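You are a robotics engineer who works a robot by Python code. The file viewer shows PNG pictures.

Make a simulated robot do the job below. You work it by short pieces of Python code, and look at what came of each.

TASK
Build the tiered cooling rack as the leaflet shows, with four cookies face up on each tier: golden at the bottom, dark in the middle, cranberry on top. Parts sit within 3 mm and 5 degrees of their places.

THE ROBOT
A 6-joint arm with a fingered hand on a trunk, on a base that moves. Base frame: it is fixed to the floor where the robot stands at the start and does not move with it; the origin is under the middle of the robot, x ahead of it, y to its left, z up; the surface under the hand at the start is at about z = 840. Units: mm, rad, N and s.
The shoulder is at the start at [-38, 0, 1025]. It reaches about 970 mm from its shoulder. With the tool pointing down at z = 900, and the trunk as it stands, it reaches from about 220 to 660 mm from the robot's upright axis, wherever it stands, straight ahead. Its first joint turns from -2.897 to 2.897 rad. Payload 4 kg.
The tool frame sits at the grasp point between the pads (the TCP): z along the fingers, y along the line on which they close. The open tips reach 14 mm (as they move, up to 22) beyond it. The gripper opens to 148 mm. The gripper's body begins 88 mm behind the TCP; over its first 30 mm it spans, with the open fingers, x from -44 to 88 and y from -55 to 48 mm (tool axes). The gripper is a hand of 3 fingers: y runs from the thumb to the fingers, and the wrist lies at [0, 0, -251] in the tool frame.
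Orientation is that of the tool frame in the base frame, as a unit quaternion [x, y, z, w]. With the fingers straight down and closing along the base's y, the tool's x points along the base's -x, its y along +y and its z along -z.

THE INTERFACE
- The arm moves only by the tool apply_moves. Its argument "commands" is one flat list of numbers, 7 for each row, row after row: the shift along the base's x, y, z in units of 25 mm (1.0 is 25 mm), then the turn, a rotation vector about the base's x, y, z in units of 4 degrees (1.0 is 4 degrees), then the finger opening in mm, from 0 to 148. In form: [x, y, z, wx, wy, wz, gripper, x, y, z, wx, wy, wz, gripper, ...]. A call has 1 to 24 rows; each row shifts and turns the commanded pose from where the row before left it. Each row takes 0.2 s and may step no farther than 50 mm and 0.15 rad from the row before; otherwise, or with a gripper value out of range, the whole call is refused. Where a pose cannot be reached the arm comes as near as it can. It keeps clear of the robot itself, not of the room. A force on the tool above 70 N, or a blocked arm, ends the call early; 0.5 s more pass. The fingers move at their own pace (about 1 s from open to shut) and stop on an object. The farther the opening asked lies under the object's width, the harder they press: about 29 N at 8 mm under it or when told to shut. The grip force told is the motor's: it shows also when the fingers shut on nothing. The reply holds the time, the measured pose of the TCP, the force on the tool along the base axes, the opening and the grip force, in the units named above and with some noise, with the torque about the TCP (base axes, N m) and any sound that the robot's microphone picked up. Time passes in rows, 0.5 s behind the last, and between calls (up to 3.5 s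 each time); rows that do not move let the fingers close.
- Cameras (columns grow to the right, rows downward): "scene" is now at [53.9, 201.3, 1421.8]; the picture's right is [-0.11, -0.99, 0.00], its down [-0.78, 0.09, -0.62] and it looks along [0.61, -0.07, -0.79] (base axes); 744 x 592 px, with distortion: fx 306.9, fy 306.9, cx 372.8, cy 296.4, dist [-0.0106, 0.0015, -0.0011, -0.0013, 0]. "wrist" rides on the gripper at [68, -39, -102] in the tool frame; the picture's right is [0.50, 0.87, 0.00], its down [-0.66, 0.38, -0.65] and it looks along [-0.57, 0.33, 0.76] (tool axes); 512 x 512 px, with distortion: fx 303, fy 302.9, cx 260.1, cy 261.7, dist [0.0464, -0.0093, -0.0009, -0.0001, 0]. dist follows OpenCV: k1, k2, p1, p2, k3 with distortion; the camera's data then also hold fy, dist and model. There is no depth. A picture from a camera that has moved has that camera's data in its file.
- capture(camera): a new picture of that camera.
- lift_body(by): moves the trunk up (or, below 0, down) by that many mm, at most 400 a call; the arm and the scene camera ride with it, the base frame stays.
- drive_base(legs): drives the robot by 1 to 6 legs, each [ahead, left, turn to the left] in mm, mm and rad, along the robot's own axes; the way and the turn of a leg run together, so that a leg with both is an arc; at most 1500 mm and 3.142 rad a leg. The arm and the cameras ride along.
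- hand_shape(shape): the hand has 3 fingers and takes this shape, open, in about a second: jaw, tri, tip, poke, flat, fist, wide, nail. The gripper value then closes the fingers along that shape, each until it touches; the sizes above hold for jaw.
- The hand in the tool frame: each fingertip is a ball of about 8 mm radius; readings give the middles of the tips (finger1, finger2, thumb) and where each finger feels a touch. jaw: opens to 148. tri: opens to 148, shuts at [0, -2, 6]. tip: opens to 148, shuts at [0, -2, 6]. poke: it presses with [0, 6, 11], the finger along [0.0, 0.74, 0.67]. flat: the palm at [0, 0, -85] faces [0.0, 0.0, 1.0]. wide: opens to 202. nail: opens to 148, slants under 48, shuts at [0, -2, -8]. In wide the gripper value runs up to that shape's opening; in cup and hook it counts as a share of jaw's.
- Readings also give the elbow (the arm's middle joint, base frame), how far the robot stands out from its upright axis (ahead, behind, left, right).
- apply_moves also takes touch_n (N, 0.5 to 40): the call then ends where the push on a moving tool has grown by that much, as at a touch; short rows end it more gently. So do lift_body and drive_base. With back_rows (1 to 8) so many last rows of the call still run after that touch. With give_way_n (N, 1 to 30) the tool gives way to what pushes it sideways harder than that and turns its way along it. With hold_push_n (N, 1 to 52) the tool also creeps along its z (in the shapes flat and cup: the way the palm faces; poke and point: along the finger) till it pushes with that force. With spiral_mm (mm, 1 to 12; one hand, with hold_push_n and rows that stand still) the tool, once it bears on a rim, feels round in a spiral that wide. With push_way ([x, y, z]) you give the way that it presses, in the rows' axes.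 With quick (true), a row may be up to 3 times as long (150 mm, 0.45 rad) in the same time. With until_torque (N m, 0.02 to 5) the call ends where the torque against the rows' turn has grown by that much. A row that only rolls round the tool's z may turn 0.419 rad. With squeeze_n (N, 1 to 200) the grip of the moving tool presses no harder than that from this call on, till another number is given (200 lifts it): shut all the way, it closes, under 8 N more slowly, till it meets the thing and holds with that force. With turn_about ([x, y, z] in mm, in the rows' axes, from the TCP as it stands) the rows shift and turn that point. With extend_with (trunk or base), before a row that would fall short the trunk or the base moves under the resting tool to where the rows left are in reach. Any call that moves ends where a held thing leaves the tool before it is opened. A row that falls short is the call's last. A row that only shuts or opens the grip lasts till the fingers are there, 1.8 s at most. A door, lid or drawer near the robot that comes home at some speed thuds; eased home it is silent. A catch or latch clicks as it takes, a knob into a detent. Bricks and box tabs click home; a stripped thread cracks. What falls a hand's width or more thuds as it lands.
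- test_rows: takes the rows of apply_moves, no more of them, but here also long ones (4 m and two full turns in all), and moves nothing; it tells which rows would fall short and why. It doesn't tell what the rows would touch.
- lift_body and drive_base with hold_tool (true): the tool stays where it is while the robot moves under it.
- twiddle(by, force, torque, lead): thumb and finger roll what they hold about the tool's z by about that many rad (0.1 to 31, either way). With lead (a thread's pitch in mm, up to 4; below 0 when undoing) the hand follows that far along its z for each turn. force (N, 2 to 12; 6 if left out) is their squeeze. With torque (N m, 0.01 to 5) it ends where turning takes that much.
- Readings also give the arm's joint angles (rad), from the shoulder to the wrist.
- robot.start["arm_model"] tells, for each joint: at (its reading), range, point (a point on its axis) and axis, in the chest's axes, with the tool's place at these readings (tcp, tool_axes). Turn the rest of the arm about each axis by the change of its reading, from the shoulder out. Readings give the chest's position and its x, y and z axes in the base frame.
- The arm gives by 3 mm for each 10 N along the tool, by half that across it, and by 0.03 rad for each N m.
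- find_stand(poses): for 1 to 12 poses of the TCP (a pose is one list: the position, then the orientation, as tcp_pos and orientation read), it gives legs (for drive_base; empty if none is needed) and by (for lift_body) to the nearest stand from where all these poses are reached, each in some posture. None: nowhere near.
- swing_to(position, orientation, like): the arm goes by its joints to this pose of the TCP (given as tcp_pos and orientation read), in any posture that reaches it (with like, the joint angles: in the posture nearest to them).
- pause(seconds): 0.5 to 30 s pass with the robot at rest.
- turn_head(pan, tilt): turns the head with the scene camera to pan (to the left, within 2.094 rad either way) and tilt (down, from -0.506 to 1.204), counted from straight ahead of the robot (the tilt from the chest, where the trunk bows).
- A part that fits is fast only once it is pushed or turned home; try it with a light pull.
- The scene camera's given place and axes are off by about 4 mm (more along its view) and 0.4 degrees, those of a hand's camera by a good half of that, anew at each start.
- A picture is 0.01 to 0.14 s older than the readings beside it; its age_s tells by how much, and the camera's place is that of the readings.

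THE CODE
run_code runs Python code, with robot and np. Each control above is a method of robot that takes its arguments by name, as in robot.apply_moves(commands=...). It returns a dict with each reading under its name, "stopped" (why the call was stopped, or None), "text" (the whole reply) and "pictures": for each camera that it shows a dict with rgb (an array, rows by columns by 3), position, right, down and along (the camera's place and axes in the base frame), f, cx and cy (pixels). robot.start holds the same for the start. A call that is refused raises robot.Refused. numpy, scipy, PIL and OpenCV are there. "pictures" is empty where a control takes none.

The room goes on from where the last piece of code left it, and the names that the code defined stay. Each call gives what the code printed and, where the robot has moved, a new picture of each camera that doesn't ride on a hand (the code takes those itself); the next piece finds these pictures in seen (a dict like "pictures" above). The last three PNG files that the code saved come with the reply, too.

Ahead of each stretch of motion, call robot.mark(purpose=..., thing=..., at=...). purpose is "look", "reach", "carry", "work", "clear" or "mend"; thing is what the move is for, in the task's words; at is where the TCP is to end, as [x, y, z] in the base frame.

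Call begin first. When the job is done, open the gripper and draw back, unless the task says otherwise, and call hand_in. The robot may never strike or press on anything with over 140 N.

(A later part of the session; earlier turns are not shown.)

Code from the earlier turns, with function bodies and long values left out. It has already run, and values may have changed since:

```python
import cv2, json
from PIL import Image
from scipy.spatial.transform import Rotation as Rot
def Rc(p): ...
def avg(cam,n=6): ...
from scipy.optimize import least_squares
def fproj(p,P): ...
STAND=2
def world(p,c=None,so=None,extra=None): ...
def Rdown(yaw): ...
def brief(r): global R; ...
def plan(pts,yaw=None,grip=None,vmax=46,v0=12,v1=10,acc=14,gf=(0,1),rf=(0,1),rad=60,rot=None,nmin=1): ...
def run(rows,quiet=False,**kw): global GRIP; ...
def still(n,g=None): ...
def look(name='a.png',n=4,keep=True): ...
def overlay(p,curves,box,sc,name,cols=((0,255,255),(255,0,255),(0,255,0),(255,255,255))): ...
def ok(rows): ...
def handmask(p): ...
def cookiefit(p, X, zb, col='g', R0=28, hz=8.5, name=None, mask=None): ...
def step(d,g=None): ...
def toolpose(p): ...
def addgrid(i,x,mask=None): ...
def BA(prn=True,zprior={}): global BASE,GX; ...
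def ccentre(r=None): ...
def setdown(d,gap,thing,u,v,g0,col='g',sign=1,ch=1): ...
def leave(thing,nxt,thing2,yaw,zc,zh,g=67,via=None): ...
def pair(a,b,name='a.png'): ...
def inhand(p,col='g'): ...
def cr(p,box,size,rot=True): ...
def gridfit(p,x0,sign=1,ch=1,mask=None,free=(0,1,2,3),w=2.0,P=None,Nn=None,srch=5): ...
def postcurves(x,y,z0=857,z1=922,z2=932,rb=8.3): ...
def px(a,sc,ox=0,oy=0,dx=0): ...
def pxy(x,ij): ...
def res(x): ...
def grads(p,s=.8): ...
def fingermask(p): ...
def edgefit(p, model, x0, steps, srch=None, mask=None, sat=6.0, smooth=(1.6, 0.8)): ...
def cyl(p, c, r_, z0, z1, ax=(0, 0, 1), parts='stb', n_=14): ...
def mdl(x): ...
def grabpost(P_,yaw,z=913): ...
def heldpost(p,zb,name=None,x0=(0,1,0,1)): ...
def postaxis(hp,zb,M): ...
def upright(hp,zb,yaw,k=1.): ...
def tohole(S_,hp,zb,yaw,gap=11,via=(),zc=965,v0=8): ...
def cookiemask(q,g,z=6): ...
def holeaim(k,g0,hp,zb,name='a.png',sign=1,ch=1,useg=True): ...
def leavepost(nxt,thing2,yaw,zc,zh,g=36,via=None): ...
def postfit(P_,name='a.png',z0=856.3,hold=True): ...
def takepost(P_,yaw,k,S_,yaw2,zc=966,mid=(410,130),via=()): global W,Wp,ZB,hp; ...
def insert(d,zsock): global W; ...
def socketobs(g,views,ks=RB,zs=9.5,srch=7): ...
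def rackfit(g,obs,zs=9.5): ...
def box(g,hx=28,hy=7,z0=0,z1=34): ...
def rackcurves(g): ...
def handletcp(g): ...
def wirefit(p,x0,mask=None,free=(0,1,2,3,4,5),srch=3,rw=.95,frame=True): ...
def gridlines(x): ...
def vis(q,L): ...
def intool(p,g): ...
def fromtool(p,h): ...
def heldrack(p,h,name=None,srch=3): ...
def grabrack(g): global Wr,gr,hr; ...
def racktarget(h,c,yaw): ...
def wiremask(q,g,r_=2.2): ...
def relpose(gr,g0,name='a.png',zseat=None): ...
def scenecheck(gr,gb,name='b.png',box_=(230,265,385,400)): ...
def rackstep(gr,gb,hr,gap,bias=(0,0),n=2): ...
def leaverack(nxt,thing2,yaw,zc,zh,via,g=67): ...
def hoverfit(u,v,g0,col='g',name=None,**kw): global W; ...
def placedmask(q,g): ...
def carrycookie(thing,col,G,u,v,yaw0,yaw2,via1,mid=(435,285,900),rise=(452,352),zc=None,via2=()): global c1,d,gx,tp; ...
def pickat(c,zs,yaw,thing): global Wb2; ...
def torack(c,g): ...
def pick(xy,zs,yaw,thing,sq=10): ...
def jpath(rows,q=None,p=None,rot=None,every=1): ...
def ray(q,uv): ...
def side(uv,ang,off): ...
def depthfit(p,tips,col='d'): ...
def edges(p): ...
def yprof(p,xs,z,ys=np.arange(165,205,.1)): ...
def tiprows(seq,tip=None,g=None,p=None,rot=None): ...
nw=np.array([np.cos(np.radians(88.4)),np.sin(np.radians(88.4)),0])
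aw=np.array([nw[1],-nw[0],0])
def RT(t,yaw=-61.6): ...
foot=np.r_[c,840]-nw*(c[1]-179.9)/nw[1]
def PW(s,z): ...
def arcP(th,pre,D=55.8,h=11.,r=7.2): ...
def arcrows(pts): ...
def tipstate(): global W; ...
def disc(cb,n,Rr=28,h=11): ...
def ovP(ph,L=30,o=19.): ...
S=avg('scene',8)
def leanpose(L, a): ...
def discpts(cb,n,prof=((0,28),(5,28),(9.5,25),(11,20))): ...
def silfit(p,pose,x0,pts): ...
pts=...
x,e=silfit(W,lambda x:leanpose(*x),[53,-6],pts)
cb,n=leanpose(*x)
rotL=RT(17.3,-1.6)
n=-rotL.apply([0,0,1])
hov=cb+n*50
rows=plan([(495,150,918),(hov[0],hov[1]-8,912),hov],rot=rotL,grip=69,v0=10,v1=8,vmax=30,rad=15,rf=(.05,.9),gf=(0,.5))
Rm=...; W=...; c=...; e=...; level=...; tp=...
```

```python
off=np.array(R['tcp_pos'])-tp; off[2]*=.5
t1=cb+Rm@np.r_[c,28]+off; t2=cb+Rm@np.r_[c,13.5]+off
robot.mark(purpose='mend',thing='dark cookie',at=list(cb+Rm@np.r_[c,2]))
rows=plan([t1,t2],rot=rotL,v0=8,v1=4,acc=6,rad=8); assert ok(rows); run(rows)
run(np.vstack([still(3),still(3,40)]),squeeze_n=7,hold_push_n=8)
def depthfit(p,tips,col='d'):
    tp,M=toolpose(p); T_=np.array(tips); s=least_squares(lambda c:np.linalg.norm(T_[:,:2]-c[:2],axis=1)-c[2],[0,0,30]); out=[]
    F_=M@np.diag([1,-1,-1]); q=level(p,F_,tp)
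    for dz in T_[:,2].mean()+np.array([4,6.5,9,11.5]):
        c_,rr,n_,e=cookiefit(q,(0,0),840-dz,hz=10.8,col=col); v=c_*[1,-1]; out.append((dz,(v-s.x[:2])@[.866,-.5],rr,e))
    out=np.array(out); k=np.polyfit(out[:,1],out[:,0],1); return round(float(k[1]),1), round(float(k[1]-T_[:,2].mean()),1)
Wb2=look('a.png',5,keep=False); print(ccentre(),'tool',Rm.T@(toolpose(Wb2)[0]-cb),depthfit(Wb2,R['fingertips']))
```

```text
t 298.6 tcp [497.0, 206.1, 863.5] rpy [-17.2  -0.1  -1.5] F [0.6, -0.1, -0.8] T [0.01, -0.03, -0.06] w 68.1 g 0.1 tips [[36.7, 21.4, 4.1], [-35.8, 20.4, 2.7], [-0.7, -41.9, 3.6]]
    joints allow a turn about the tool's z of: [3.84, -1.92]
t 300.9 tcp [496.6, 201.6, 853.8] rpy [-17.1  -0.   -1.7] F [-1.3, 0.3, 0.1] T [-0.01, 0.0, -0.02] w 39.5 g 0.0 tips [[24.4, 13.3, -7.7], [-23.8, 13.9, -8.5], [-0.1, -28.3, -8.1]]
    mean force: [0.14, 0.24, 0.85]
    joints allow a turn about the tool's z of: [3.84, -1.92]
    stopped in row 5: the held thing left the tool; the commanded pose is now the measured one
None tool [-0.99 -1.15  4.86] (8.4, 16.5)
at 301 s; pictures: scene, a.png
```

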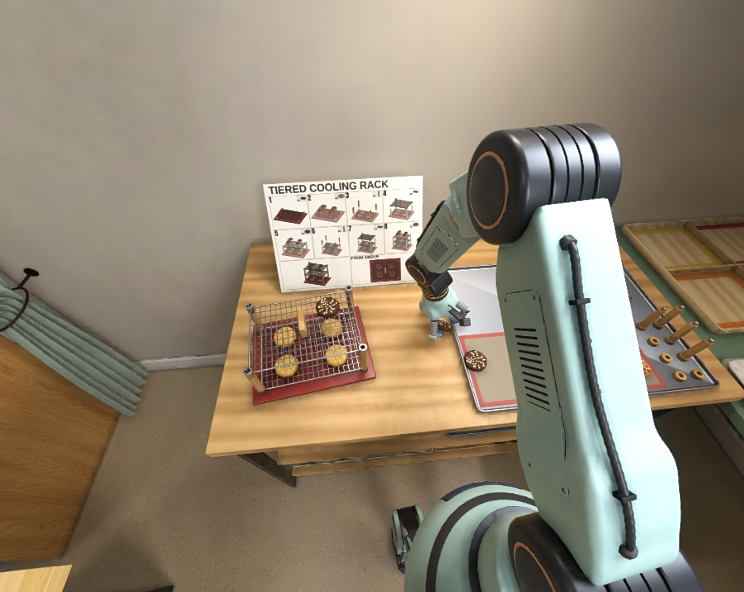

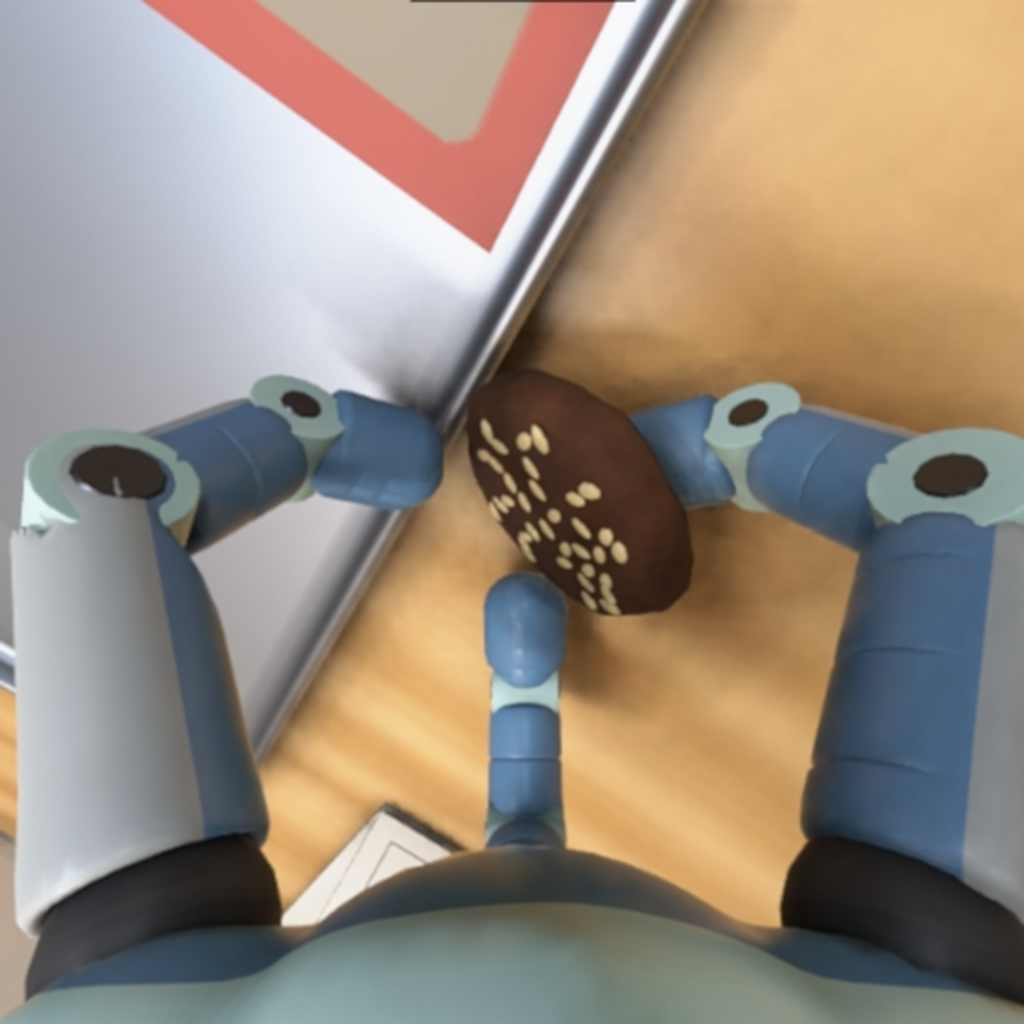

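```python
W=look('b.png',6); S=avg('scene',8); S['cam']='scene'; S['stand']=STAND
def freepose(x):
    az,t=np.radians(x[2:4]); hdir=np.array([np.cos(az),np.sin(az),0]); e=hdir*np.cos(t)+[0,0,np.sin(t)]; n=-hdir*np.sin(t)+[0,0,np.cos(t)]
    return np.array([x[0],x[1],840])+28*e,n
pts=np.array([(470,415),(478,388),(500,373),(530,368),(565,378),(605,398),(630,414),(660,460),(685,505),(692,560),(682,592),(660,610),(615,615),(585,607),(530,567),(500,527),(478,480)])/2-.5
for x0 in ([510,190,150,45],[505,185,130,60]):
    x,e=silfit(W,freepose,x0,pts); print(x,e,freepose(x))
cb2,n2=freepose(x)
overlay(world(W),disc(cb2,n2,h=10),(190,150,400,340),4,'a.png',cols=((0,255,255),(255,0,255)))
tp,M=toolpose(W); print([(tp+M@t).round(1) for t in np.array(R['fingertips'])]); print(R['text'])
```

```text
[502.35 197.93 146.64  37.47] 1.270196767718399 (array([483.79, 210.15, 857.03]), array([ 0.51, -0.33,  0.79]))
[502.35 197.93 146.64  37.47] 1.2700899766978373 (array([483.79, 210.15, 857.03]), array([ 0.51, -0.33,  0.79]))
[array([472. , 217.5, 856.7]), array([520.2, 216.8, 857.3]), array([495.2, 177.1, 869.4])]
time_s: 300.9
tcp_pos: [496.6, 201.6, 853.8]
orientation: [0.015, 0.989, -0.149, -0.002]
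contact_force: [-1.3, 0.3, 0.1]
mean force: [0.14, 0.24, 0.85]
wrist_torque: [-0.01, 0.0, -0.02]
width: 39.5
gripper_force: 0.0
shape: nail
fingertips: [[24.4, 13.3, -7.7], [-23.8, 13.9, -8.5], [-0.1, -28.3, -8.1]]
joint angles: [-0.073, 0.733, 0.0, 1.854, -0.585, 0.574, -0.953]
elbow: [309.9, 259.9, 1386.4]
joints allow a turn about the tool's z of: [3.84, -1.92]
trunk travel left (down, up): [-305.0, 12.0]
robot x, y, heading: [25.1, 238.8, -0.003]
stands out: [547.0, 260.0, 343.0, 260.0]
chest position: [-18.9, 238.8, 1160.2]
chest axes: [[0.9959, 0.0008, -0.0907], [-0.0008, 1.0, 0.0], [0.0907, 0.0, 0.9959]]
head pan, tilt: [-0.115, 0.904]
stops so far: 1
stopped in row 5: the held thing left the tool; the commanded pose is now the measured one
at 301 s; pictures: b.png, a.png
```

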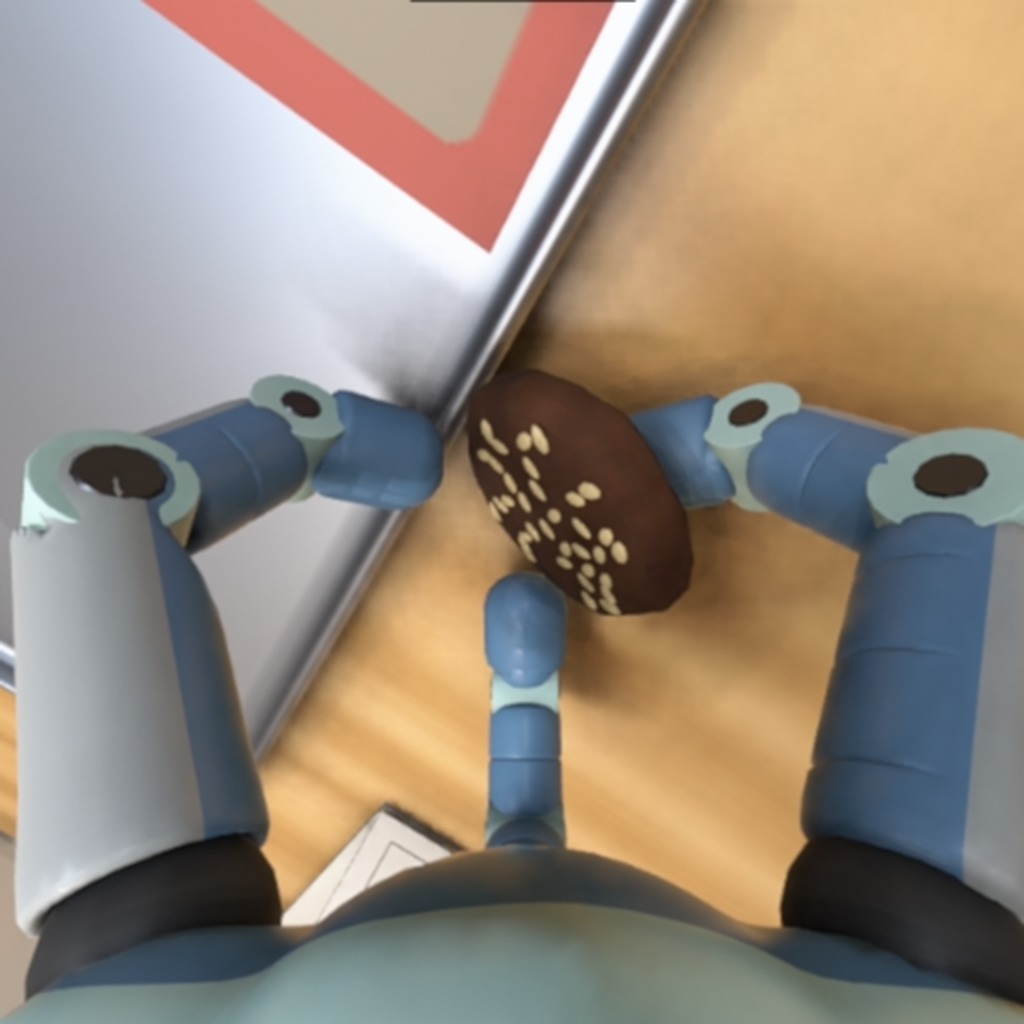

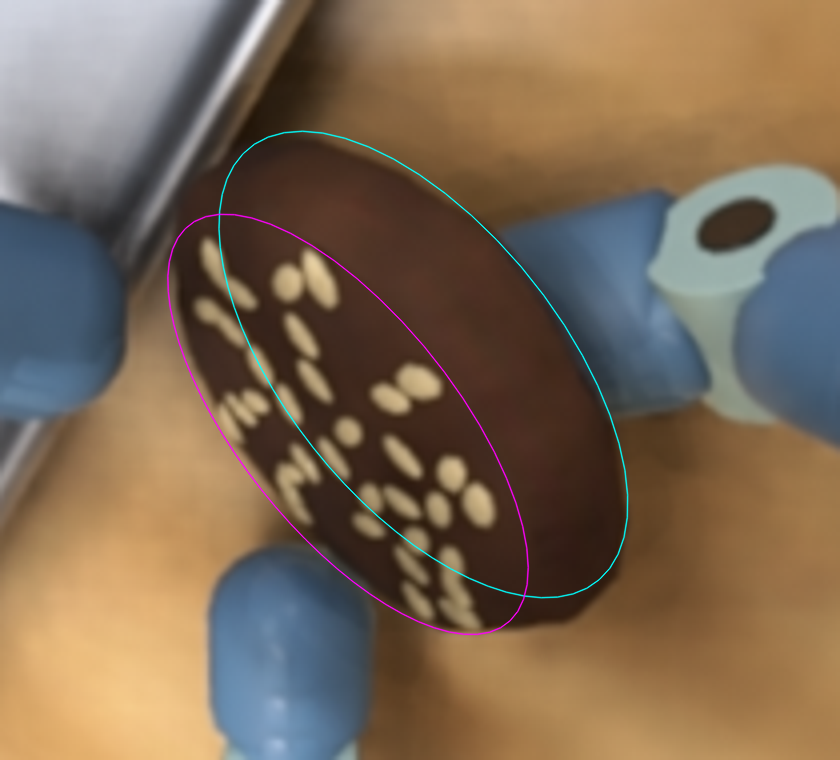

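```python
import time
t0=time.time(); r=robot.pause(seconds=1.0); print('pause 1 s wall',time.time()-t0)
robot.mark(purpose='mend',thing='dark cookie',at=[486,216,872])
rows=np.vstack([step((0,0,1)),step((-1,1,3)),step((-1,1,4)),step((-2,2,3)),step((-2,2,2)),step((-2,2,1)),step((-1,1,1))])
rv=np.degrees((Rdown(-1.6)*Rot.from_quat(R['orientation']).inv()).as_rotvec())
rows[:,3:6]=np.outer([0,.05,.1,.15,.2,.25,.25],rv/4*.6); rows[:,6]=[48,56,66,76,86,96,104]
def tipsim(rows):
    p=np.array(R['tcp_pos'],float); rot=Rot.from_quat(R['orientation'])
    for r_ in rows:
        p=p+r_[:3]*25; rot=Rot.from_rotvec(np.radians(r_[3:6]*4))*rot; g=r_[6]
        rr=np.interp(g,[40,48,55,62,69,148],[28,30,33.5,37,42.3,82]); z=np.interp(g,[40,48,55,62,69,80],[-8,-8,-3.3,.5,4.1,5.6])
        print(g,[(p+rot.apply([rr*np.cos(a),rr*np.sin(a),z])).round(0).tolist() for a in np.radians([30,150,-90])])
tipsim(rows)
```

```text
pause 1 s wall 1.7446138858795166
48.0 [[471.0, 219.0, 858.0], [523.0, 217.0, 858.0], [496.0, 175.0, 871.0]]
56.0 [[467.0, 221.0, 856.0], [526.0, 219.0, 856.0], [495.0, 171.0, 870.0]]
66.0 [[461.0, 223.0, 854.0], [530.0, 221.0, 854.0], [493.0, 164.0, 870.0]]
76.0 [[454.0, 228.0, 854.0], [533.0, 225.0, 854.0], [491.0, 160.0, 871.0]]
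86.0 [[447.0, 233.0, 856.0], [535.0, 230.0, 856.0], [489.0, 157.0, 872.0]]
96.0 [[441.0, 238.0, 858.0], [538.0, 235.0, 858.0], [487.0, 154.0, 871.0]]
104.0 [[437.0, 241.0, 860.0], [540.0, 238.0, 860.0], [486.0, 150.0, 870.0]]
at 302 s; pictures: scene
```

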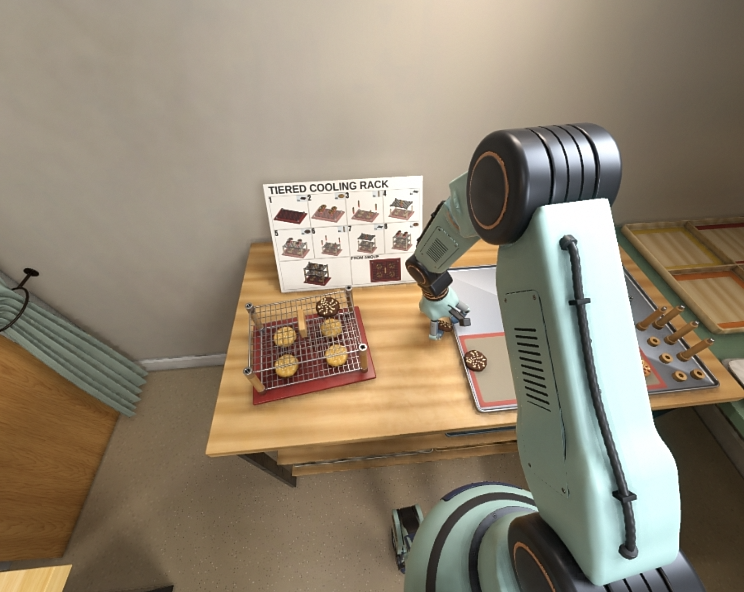

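```python
assert ok(rows); t0=time.time(); T0=R['time_s']; run(rows); print('wall',time.time()-t0)
W=look('a.png',5)
```

```text
t 303.6 tcp [487.9, 210.8, 866.8] rpy [-7.1  0.1 -1.8] F [-0.2, 0.4, 0.7] T [-0.01, 0.0, 0.01] w 100.9 g 0.0 tips [[51.0, 29.5, 5.8], [-50.4, 30.1, 6.2], [0.3, -60.1, 6.1]]
    joints allow a turn about the tool's z of: [4.189, -1.571]
wall 3.004488945007324
at 304 s; pictures: scene, a.png
```

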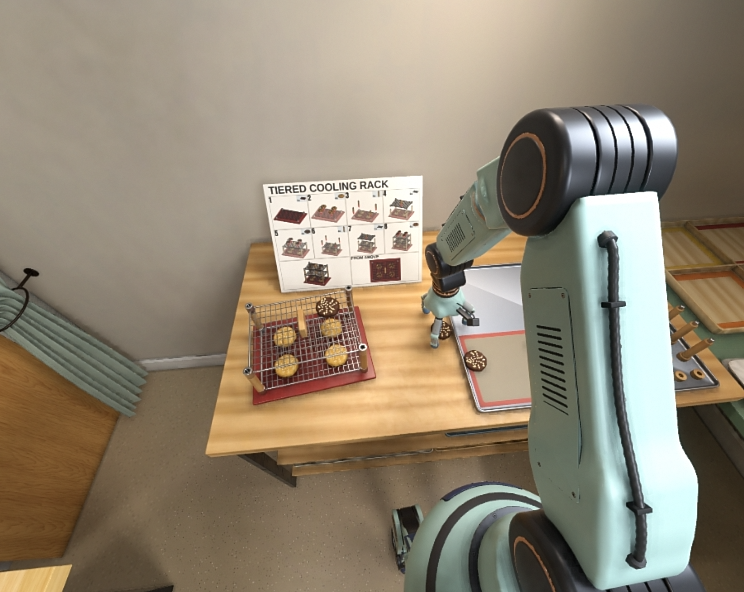

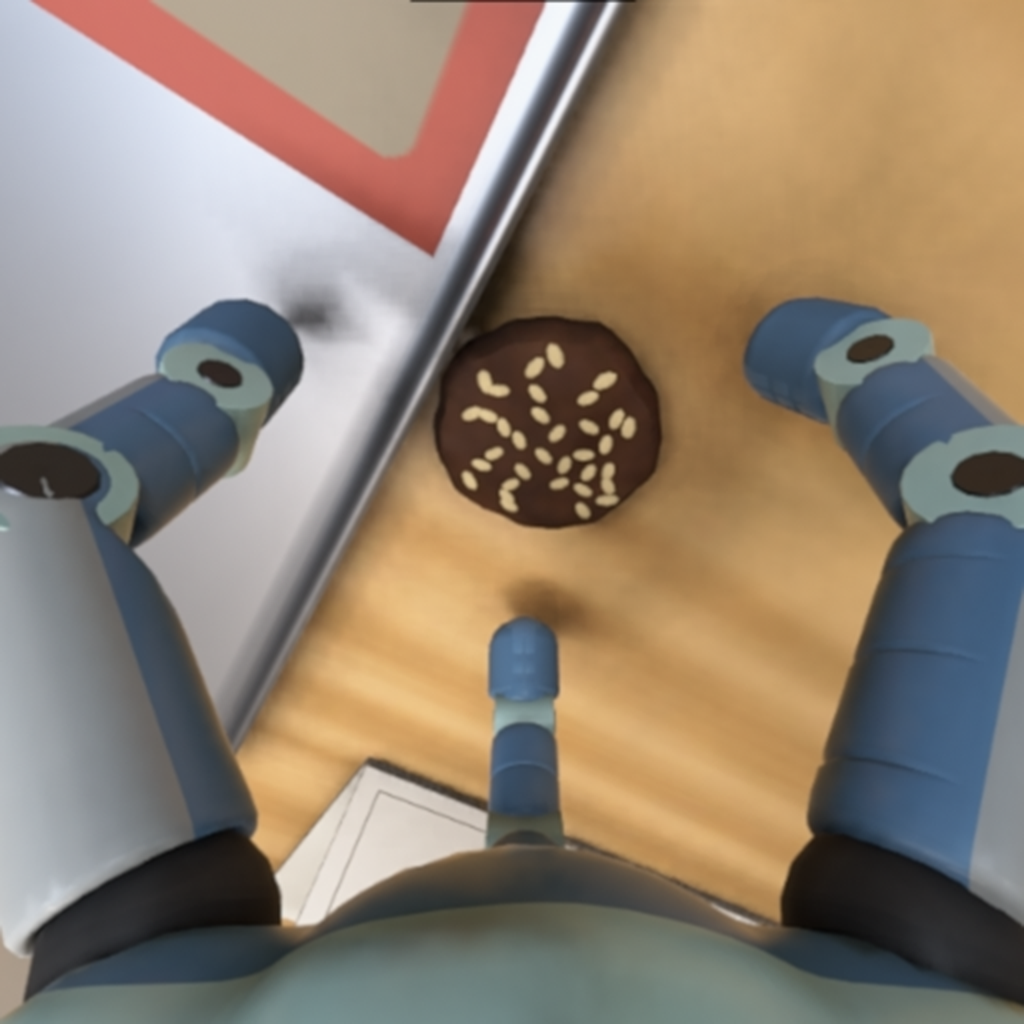

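```python
c,rr,npt,e=cookiefit(world(W),(480,212),840,'d',hz=10.8); print(c,rr,npt,e,'s',(np.r_[c,840]-foot)@nw)
t=np.r_[c,0]+nw*10
robot.mark(purpose='mend',thing='dark cookie',at=[t[0],t[1],855])
rows=plan([(486,214,880),(t[0],t[1],884)],yaw=-61.6,grip=69,v0=6,v1=6,vmax=20,rad=8,rf=(.3,1),gf=(.3,.7))
print(len(rows)); tipsim(rows)
if ok(rows):
    run(rows); W=look('a.png',5); c,rr,npt,e=cookiefit(world(W),c,840,'d',hz=10.8); print(c,rr,npt,e,'s',(np.r_[c,840]-foot)@nw,toolpose(W)[0])
```

```text
[481.92 211.2 ] 27.7 87 0.4 s 30.79001395009026
12
104.0 [[437.0, 242.0, 858.0], [541.0, 238.0, 858.0], [486.0, 151.0, 869.0]]
104.0 [[437.0, 242.0, 860.0], [540.0, 239.0, 860.0], [486.0, 151.0, 871.0]]
104.0 [[436.0, 243.0, 862.0], [540.0, 239.0, 862.0], [485.0, 152.0, 873.0]]
103.00943396226415 [[437.0, 244.0, 864.0], [540.0, 239.0, 864.0], [484.0, 153.0, 875.0]]
94.75471698113208 [[445.0, 248.0, 867.0], [539.0, 230.0, 867.0], [476.0, 159.0, 876.0]]
86.5 [[452.0, 252.0, 869.0], [536.0, 223.0, 870.0], [469.0, 165.0, 876.0]]
78.24528301886792 [[460.0, 254.0, 871.0], [532.0, 217.0, 873.0], [464.0, 173.0, 877.0]]
69.99056603773585 [[467.0, 255.0, 875.0], [527.0, 212.0, 876.0], [460.0, 181.0, 879.0]]
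69.0 [[472.0, 258.0, 876.0], [525.0, 208.0, 877.0], [455.0, 186.0, 879.0]]
69.0 [[477.0, 261.0, 878.0], [523.0, 204.0, 879.0], [450.0, 192.0, 880.0]]
69.0 [[482.0, 263.0, 879.0], [519.0, 200.0, 880.0], [446.0, 199.0, 880.0]]
69.0 [[483.0, 263.0, 880.0], [518.0, 199.0, 880.0], [445.0, 201.0, 880.0]]
t 306.3 tcp [482.9, 221.7, 885.6] rpy [  0.1  -0.2 -61.6] F [-0.8, 0.7, 0.1] T [0.03, 0.01, 0.02] w 68.9 g 0.0 tips [[36.7, 20.9, 3.2], [-36.5, 21.2, 4.2], [0.4, -42.7, 3.7]]
    joints allow a turn about the tool's z of: [3.491, -2.443]
[481.37 211.83] 27.7 82 0.65 s 31.40194116615235 [481.4  220.97 886.03]
at 306 s; pictures: scene, a.png
```

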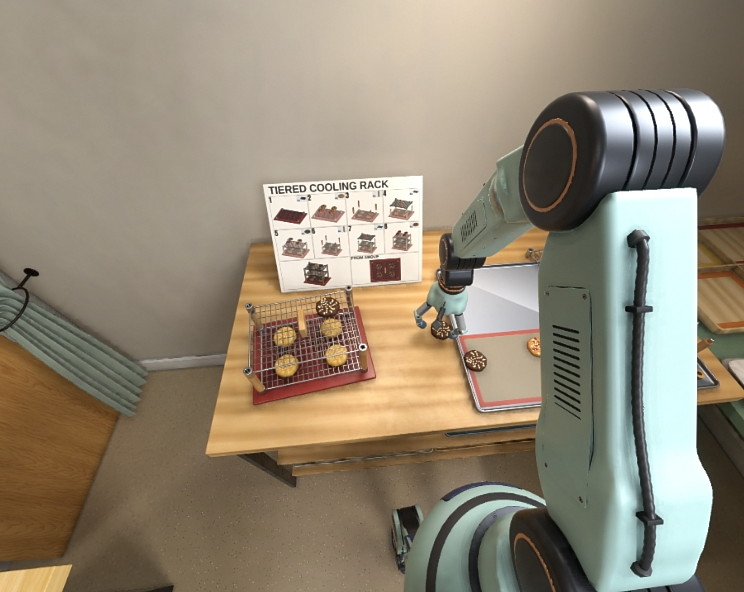

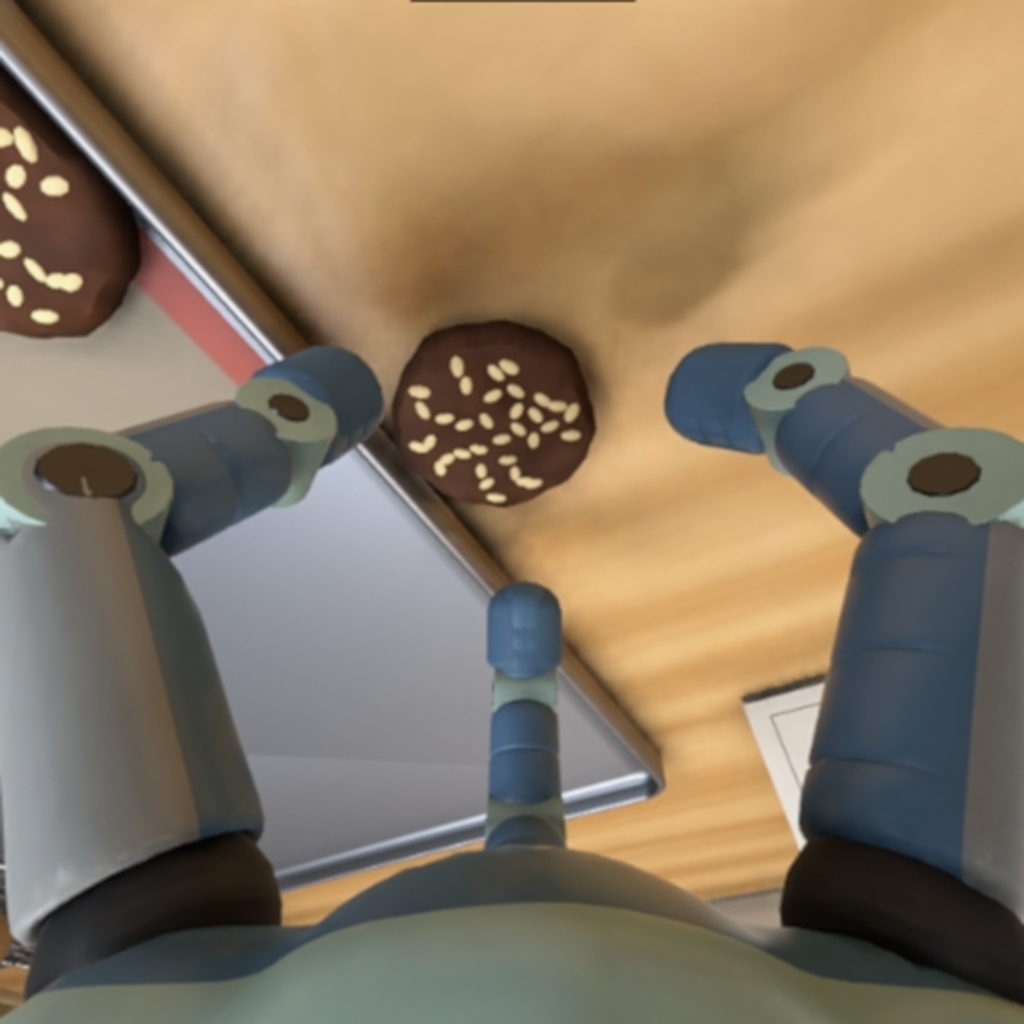

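```python
def scoop(c,out,zs,yaw,o=10.,L=20.):
    off=np.array(R['tcp_pos'])-toolpose(W)[0]; t=np.r_[c+out[:2]*o+off[:2]*.7,0]
    a=plan([t+[0,0,zs+28],t+[0,0,zs+15]],yaw=yaw,v0=8,v1=4,acc=6,rad=8)
    b=np.vstack([step(out*L*f+[0,0,-dz]) for f,dz in ((.2,.8),(.3,1.4),(.3,1.2),(.2,.4))]); b[:,6]=[65.5,62,62,62]
    rows=np.vstack([a,b]); assert ok(rows); run(rows)
def gripdeep(col,sq=5,push=14):
    global Wb2
    run(np.vstack([still(2),still(2,40)]),squeeze_n=6,hold_push_n=8)
    if R['stopped'] or R['width']<48: return False
    run(still(4),squeeze_n=sq,hold_push_n=push)
    Wb2=look('a.png',4,keep=False); print('depth',depthfit(Wb2,R['fingertips'],col),toolpose(Wb2)[0]); return not R['stopped']
robot.mark(purpose='mend',thing='dark cookie',at=[482,242,845])
scoop(c,nw,840,-61.6)
W=look('b.png',4); c,rr,npt,e=cookiefit(world(W),toolpose(W)[0],840,'d',hz=10.8); print(c,rr,npt,e,toolpose(W)[0])
```

```text
t 308.4 tcp [483.7, 242.3, 851.7] rpy [  0.2  -0.3 -61.4] F [-0.3, -0.6, 3.4] T [-0.04, -0.01, 0.02] w 63.5 g 6.1 tips [[26.3, 14.9, -0.4], [-30.1, 19.9, 0.5], [-0.3, -38.0, 0.2]]
    touch: [-, [-26.8, 15.0, 2.0], [-0.9, -31.6, 2.5]]
    joints allow a turn about the tool's z of: [3.491, -2.443]
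[479.77 235.91] 26.8 60 0.56 [480.39 243.25 851.99]
at 308 s; pictures: scene, b.png
```

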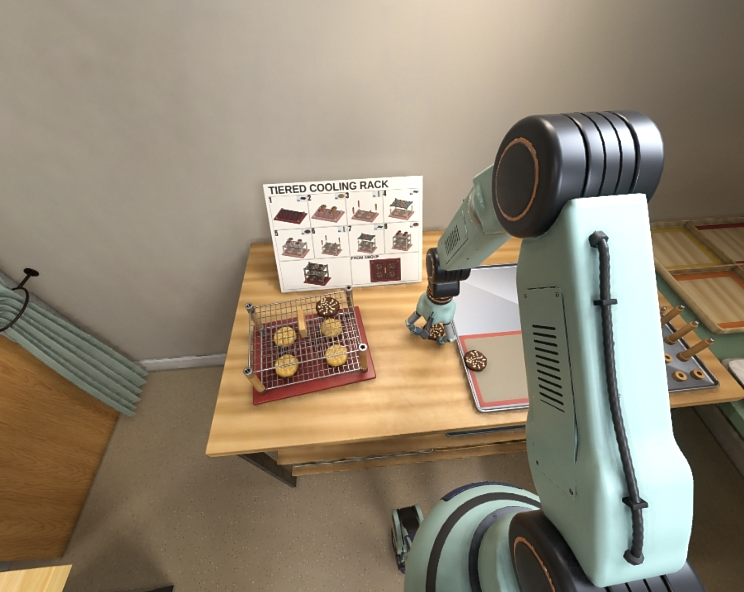

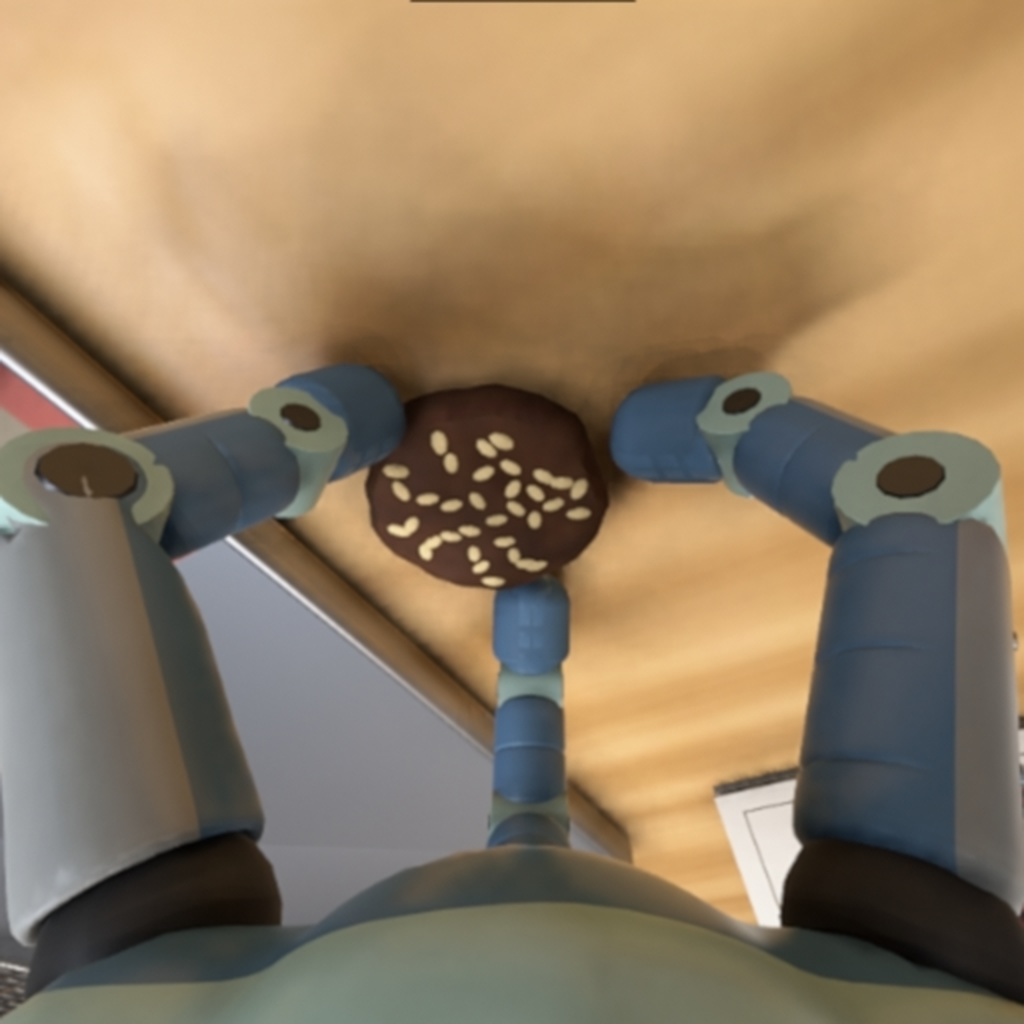

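```python
dxy=c-toolpose(W)[0][:2]
rows=np.vstack([step((dxy[0]*.1,dxy[1]*.1,2)),step((dxy[0]*.45,dxy[1]*.45,2)),step((dxy[0]*.45,dxy[1]*.45,0))]); rows[:,6]=68
run(rows)
W=look('b.png',4); c,rr,npt,e=cookiefit(world(W),toolpose(W)[0],840,'d',hz=10.8); print(c,rr,npt,e,toolpose(W)[0])
if np.linalg.norm(c-toolpose(W)[0][:2])<2.2: print(gripdeep('d'))
```

```text
t 309.5 tcp [482.0, 234.7, 854.2] rpy [  0.3  -0.2 -61.4] F [-0.3, -0.6, 0.6] T [0.0, -0.01, -0.02] w 69.2 g 0.0 tips [[31.2, 18.6, 3.7], [-33.9, 20.7, 3.2], [0.2, -40.6, 4.1]]
    joints allow a turn about the tool's z of: [3.491, -2.443]
[479.89 229.92] 27.9 67 0.27 [480.2  233.49 854.09]
at 309 s; pictures: scene, b.png
```

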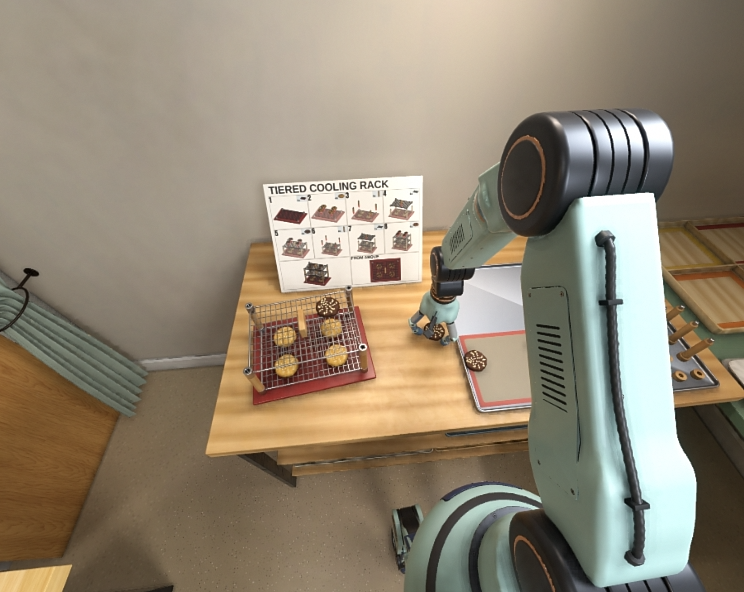

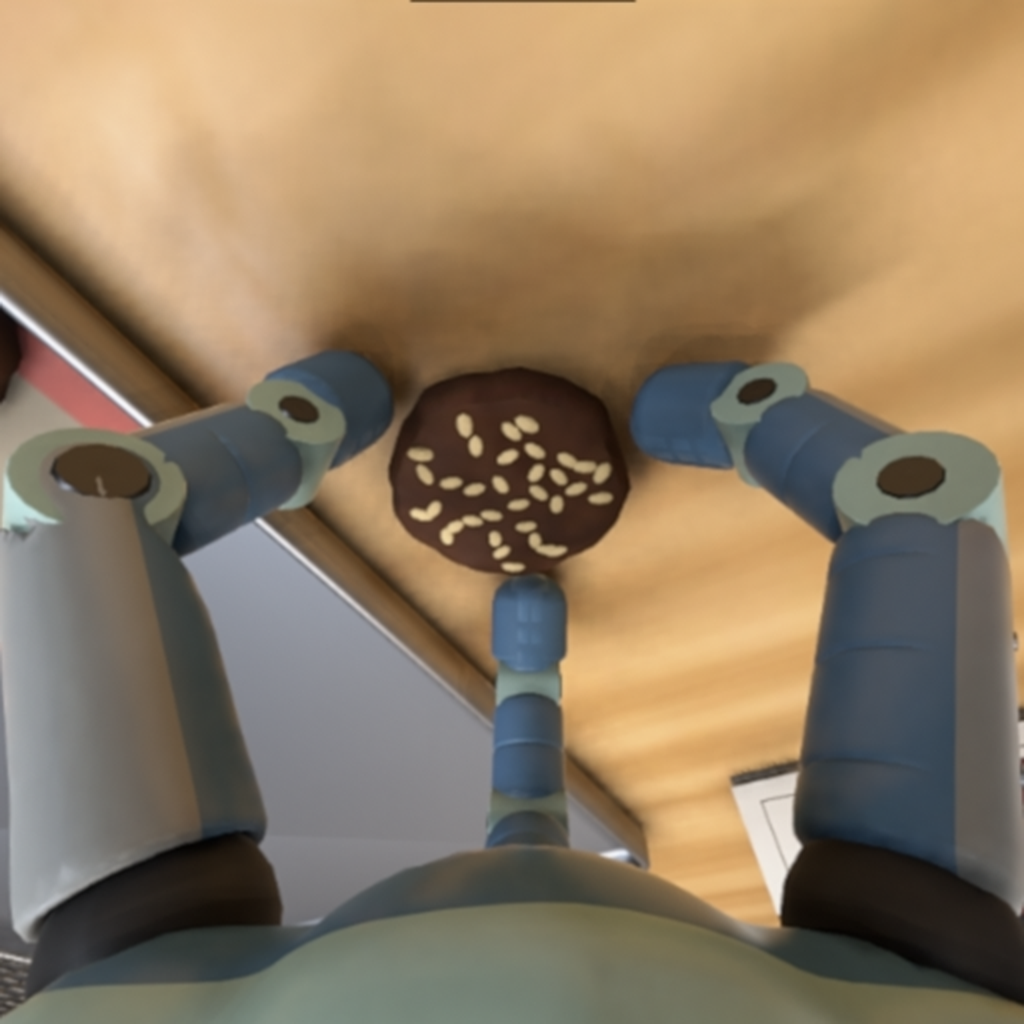

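```python
dxy=c-toolpose(W)[0][:2]
run(np.vstack([still(1),step((dxy[0],dxy[1],0))]))
W=look('b.png',4); c,rr,npt,e=cookiefit(world(W),toolpose(W)[0],840,'d',hz=10.8); print(c,rr,npt,e,toolpose(W)[0])
if np.linalg.norm(c-toolpose(W)[0][:2])<2.2: print(gripdeep('d'))
```

```text
t 310.3 tcp [482.3, 230.2, 853.9] rpy [  0.3  -0.2 -61.4] F [-0.2, 0.0, 0.6] T [-0.03, -0.06, 0.0] w 68.1 g 0.2 tips [[36.5, 21.0, 3.9], [-36.0, 21.2, 3.9], [0.2, -42.2, 3.0]]
    joints allow a turn about the tool's z of: [3.491, -2.443]
[480.71 231.95] 27.7 80 0.32 [480.71 231.47 853.83]
t 311.6 tcp [481.9, 230.8, 850.6] rpy [  0.3  -0.3 -61.4] F [0.9, 1.4, 3.8] T [0.01, 0.01, -0.01] w 53.1 g 4.7 tips [[27.0, 15.4, -3.9], [-27.4, 16.0, -3.4], [-0.2, -32.4, -3.0]]
    mean force: [0.06, -0.12, 2.25]
    touch: [[23.9, 13.1, 2.7], [-23.5, 12.6, 1.4], [0.6, -28.2, 2.1]]
    joints allow a turn about the tool's z of: [3.491, -2.443]
t 312.6 tcp [482.4, 229.8, 850.5] rpy [  0.3  -0.2 -61.5] F [-0.9, 0.1, 12.9] T [-0.02, -0.02, 0.0] w 50.5 g 4.7 tips [[26.7, 16.0, -7.1], [-26.6, 16.0, -6.7], [-0.2, -33.5, -4.6]]
    mean force: [-0.11, 0.32, 9.38]
    touch: [[24.0, 11.5, 0.7], [-24.2, 12.6, 0.7], [1.2, -28.6, -1.3]]
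    joints allow a turn about the tool's z of: [3.491, -2.443]
depth (0.8, 6.9) [482.34 231.68 848.91]
True
at 313 s; pictures: scene, b.png, a.png
```

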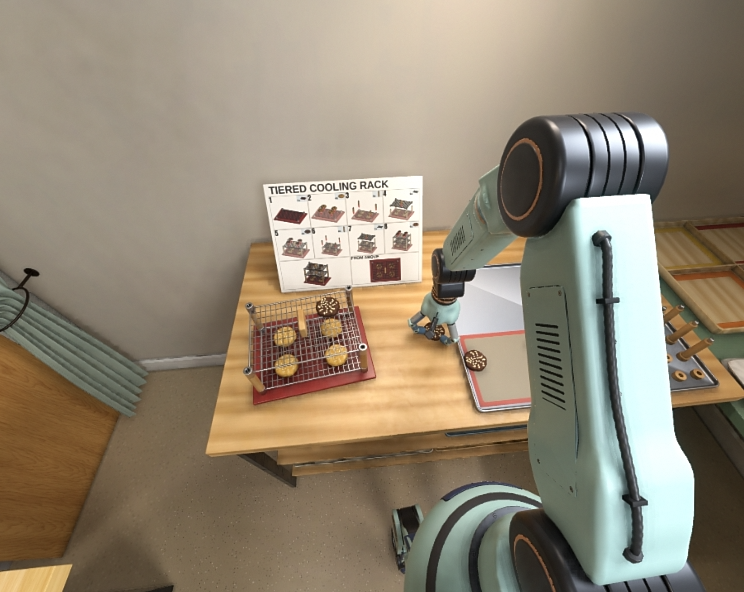

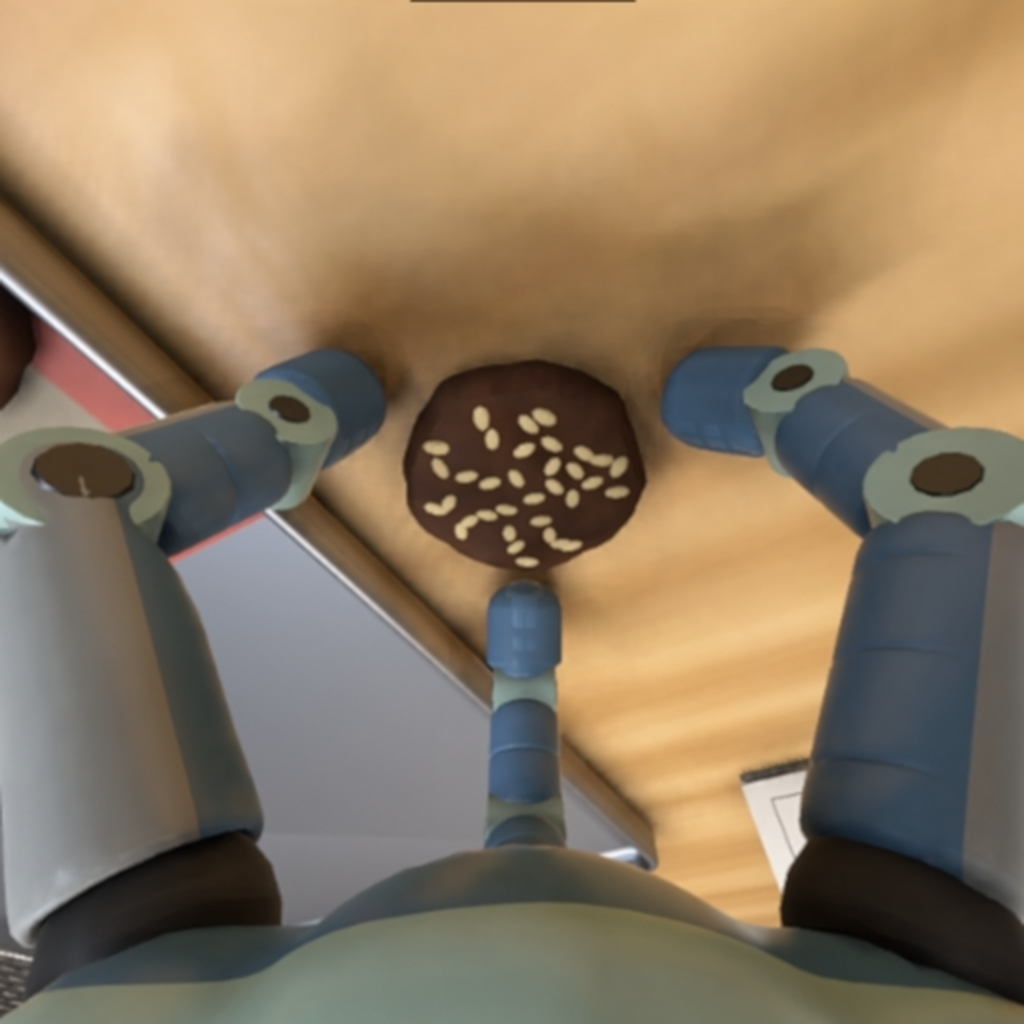

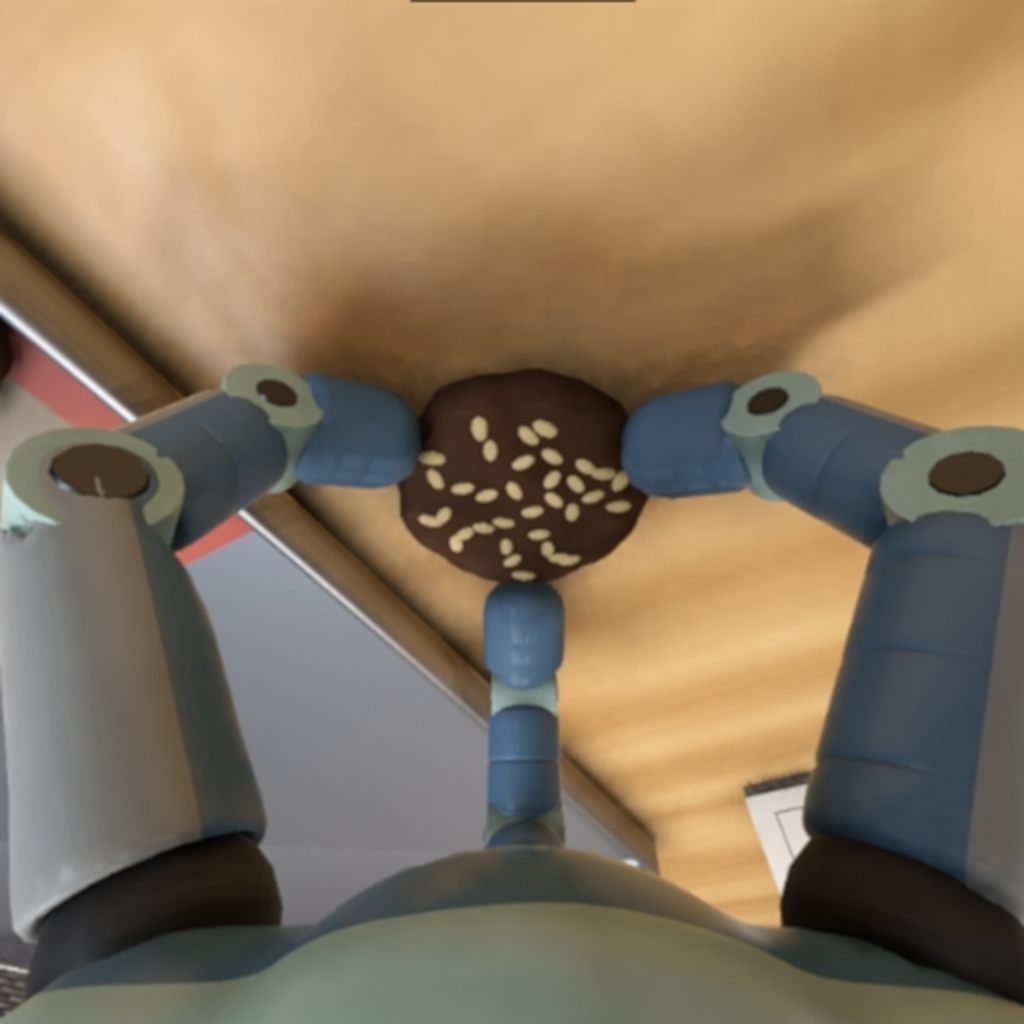

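```python
rows=np.vstack([step((0,0,3)),step((0,0,1.5)),still(2)]); rows[:,6]=66
run(rows)
W=look('b.png',4); c,rr,npt,e=cookiefit(world(W),toolpose(W)[0],840,'d',hz=10.8); print(c,rr,npt,e,toolpose(W)[0])
```

```text
t 313.9 tcp [480.9, 229.8, 850.1] rpy [  0.4  -0.2 -61.3] F [-2.1, -0.5, 8.8] T [0.06, -0.1, -0.01] w 63.8 g 0.0 tips [[32.7, 18.9, 2.1], [-34.3, 20.1, 2.1], [0.3, -39.9, -1.1]]
    mean force: [-0.06, -0.2, 8.49]
    touch: [[32.6, 16.8, 10.3], [-32.5, 18.1, 11.6], -]
    joints allow a turn about the tool's z of: [3.491, -2.443]
[479.47 232.45] 27.9 69 0.32 [480.2  231.84 851.27]
at 314 s; pictures: scene, b.png
```

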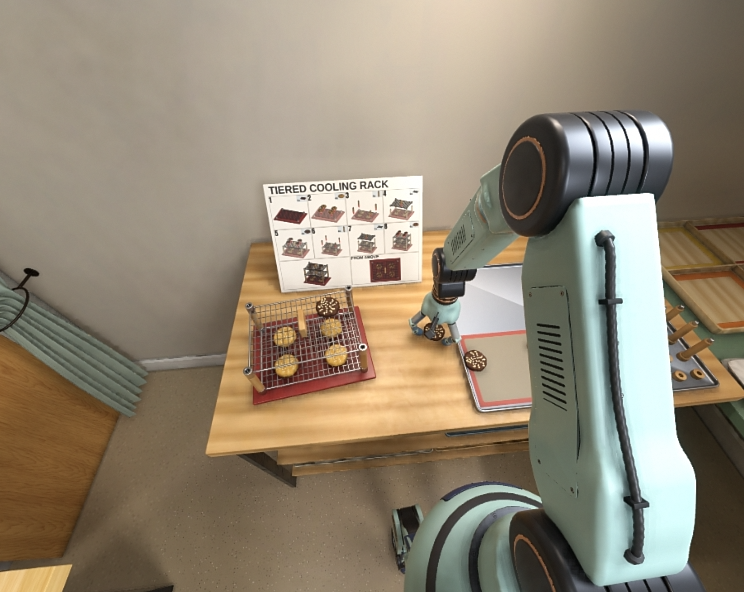

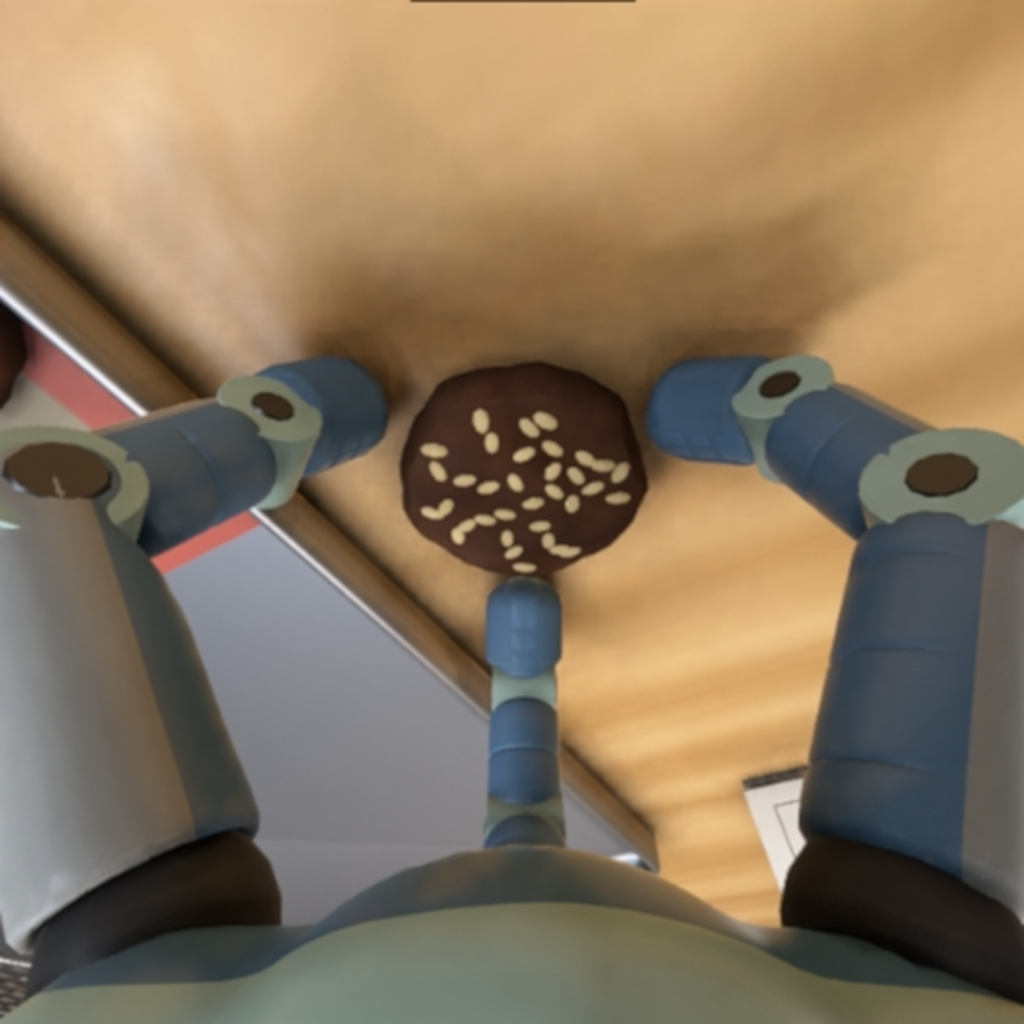

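```python
rows=np.vstack([step((0,0,-1.5)),step((0,0,-1.5)),step((0,0,-1.5)),step((0,0,-1.5)),step((0,0,-1.5))]); rows[:,6]=40
run(rows,squeeze_n=6)
Wb2=look('a.png',4,keep=False); print('depth',depthfit(Wb2,R['fingertips']),toolpose(Wb2)[0],ccentre())
```

```text
t 315.2 tcp [481.5, 231.1, 845.7] rpy [  0.1  -0.2 -61.3] F [-1.8, 0.3, 13.5] T [-0.04, 0.08, 0.01] w 55.4 g 5.8 tips [[28.4, 16.5, -2.9], [-29.7, 16.4, -2.8], [-0.1, -34.0, -2.6]]
    touch: [[25.0, 13.3, -2.0], [-24.3, 14.0, -1.0], [0.8, -30.6, 1.9]]
    joints allow a turn about the tool's z of: [3.491, -2.443]
depth (7.4, 10.2) [481.63 230.75 845.6 ] (array([ 0.13, -1.61, 29.  ]), array([0.9, 1.8, 4.5]))
at 315 s; pictures: scene, a.png
```

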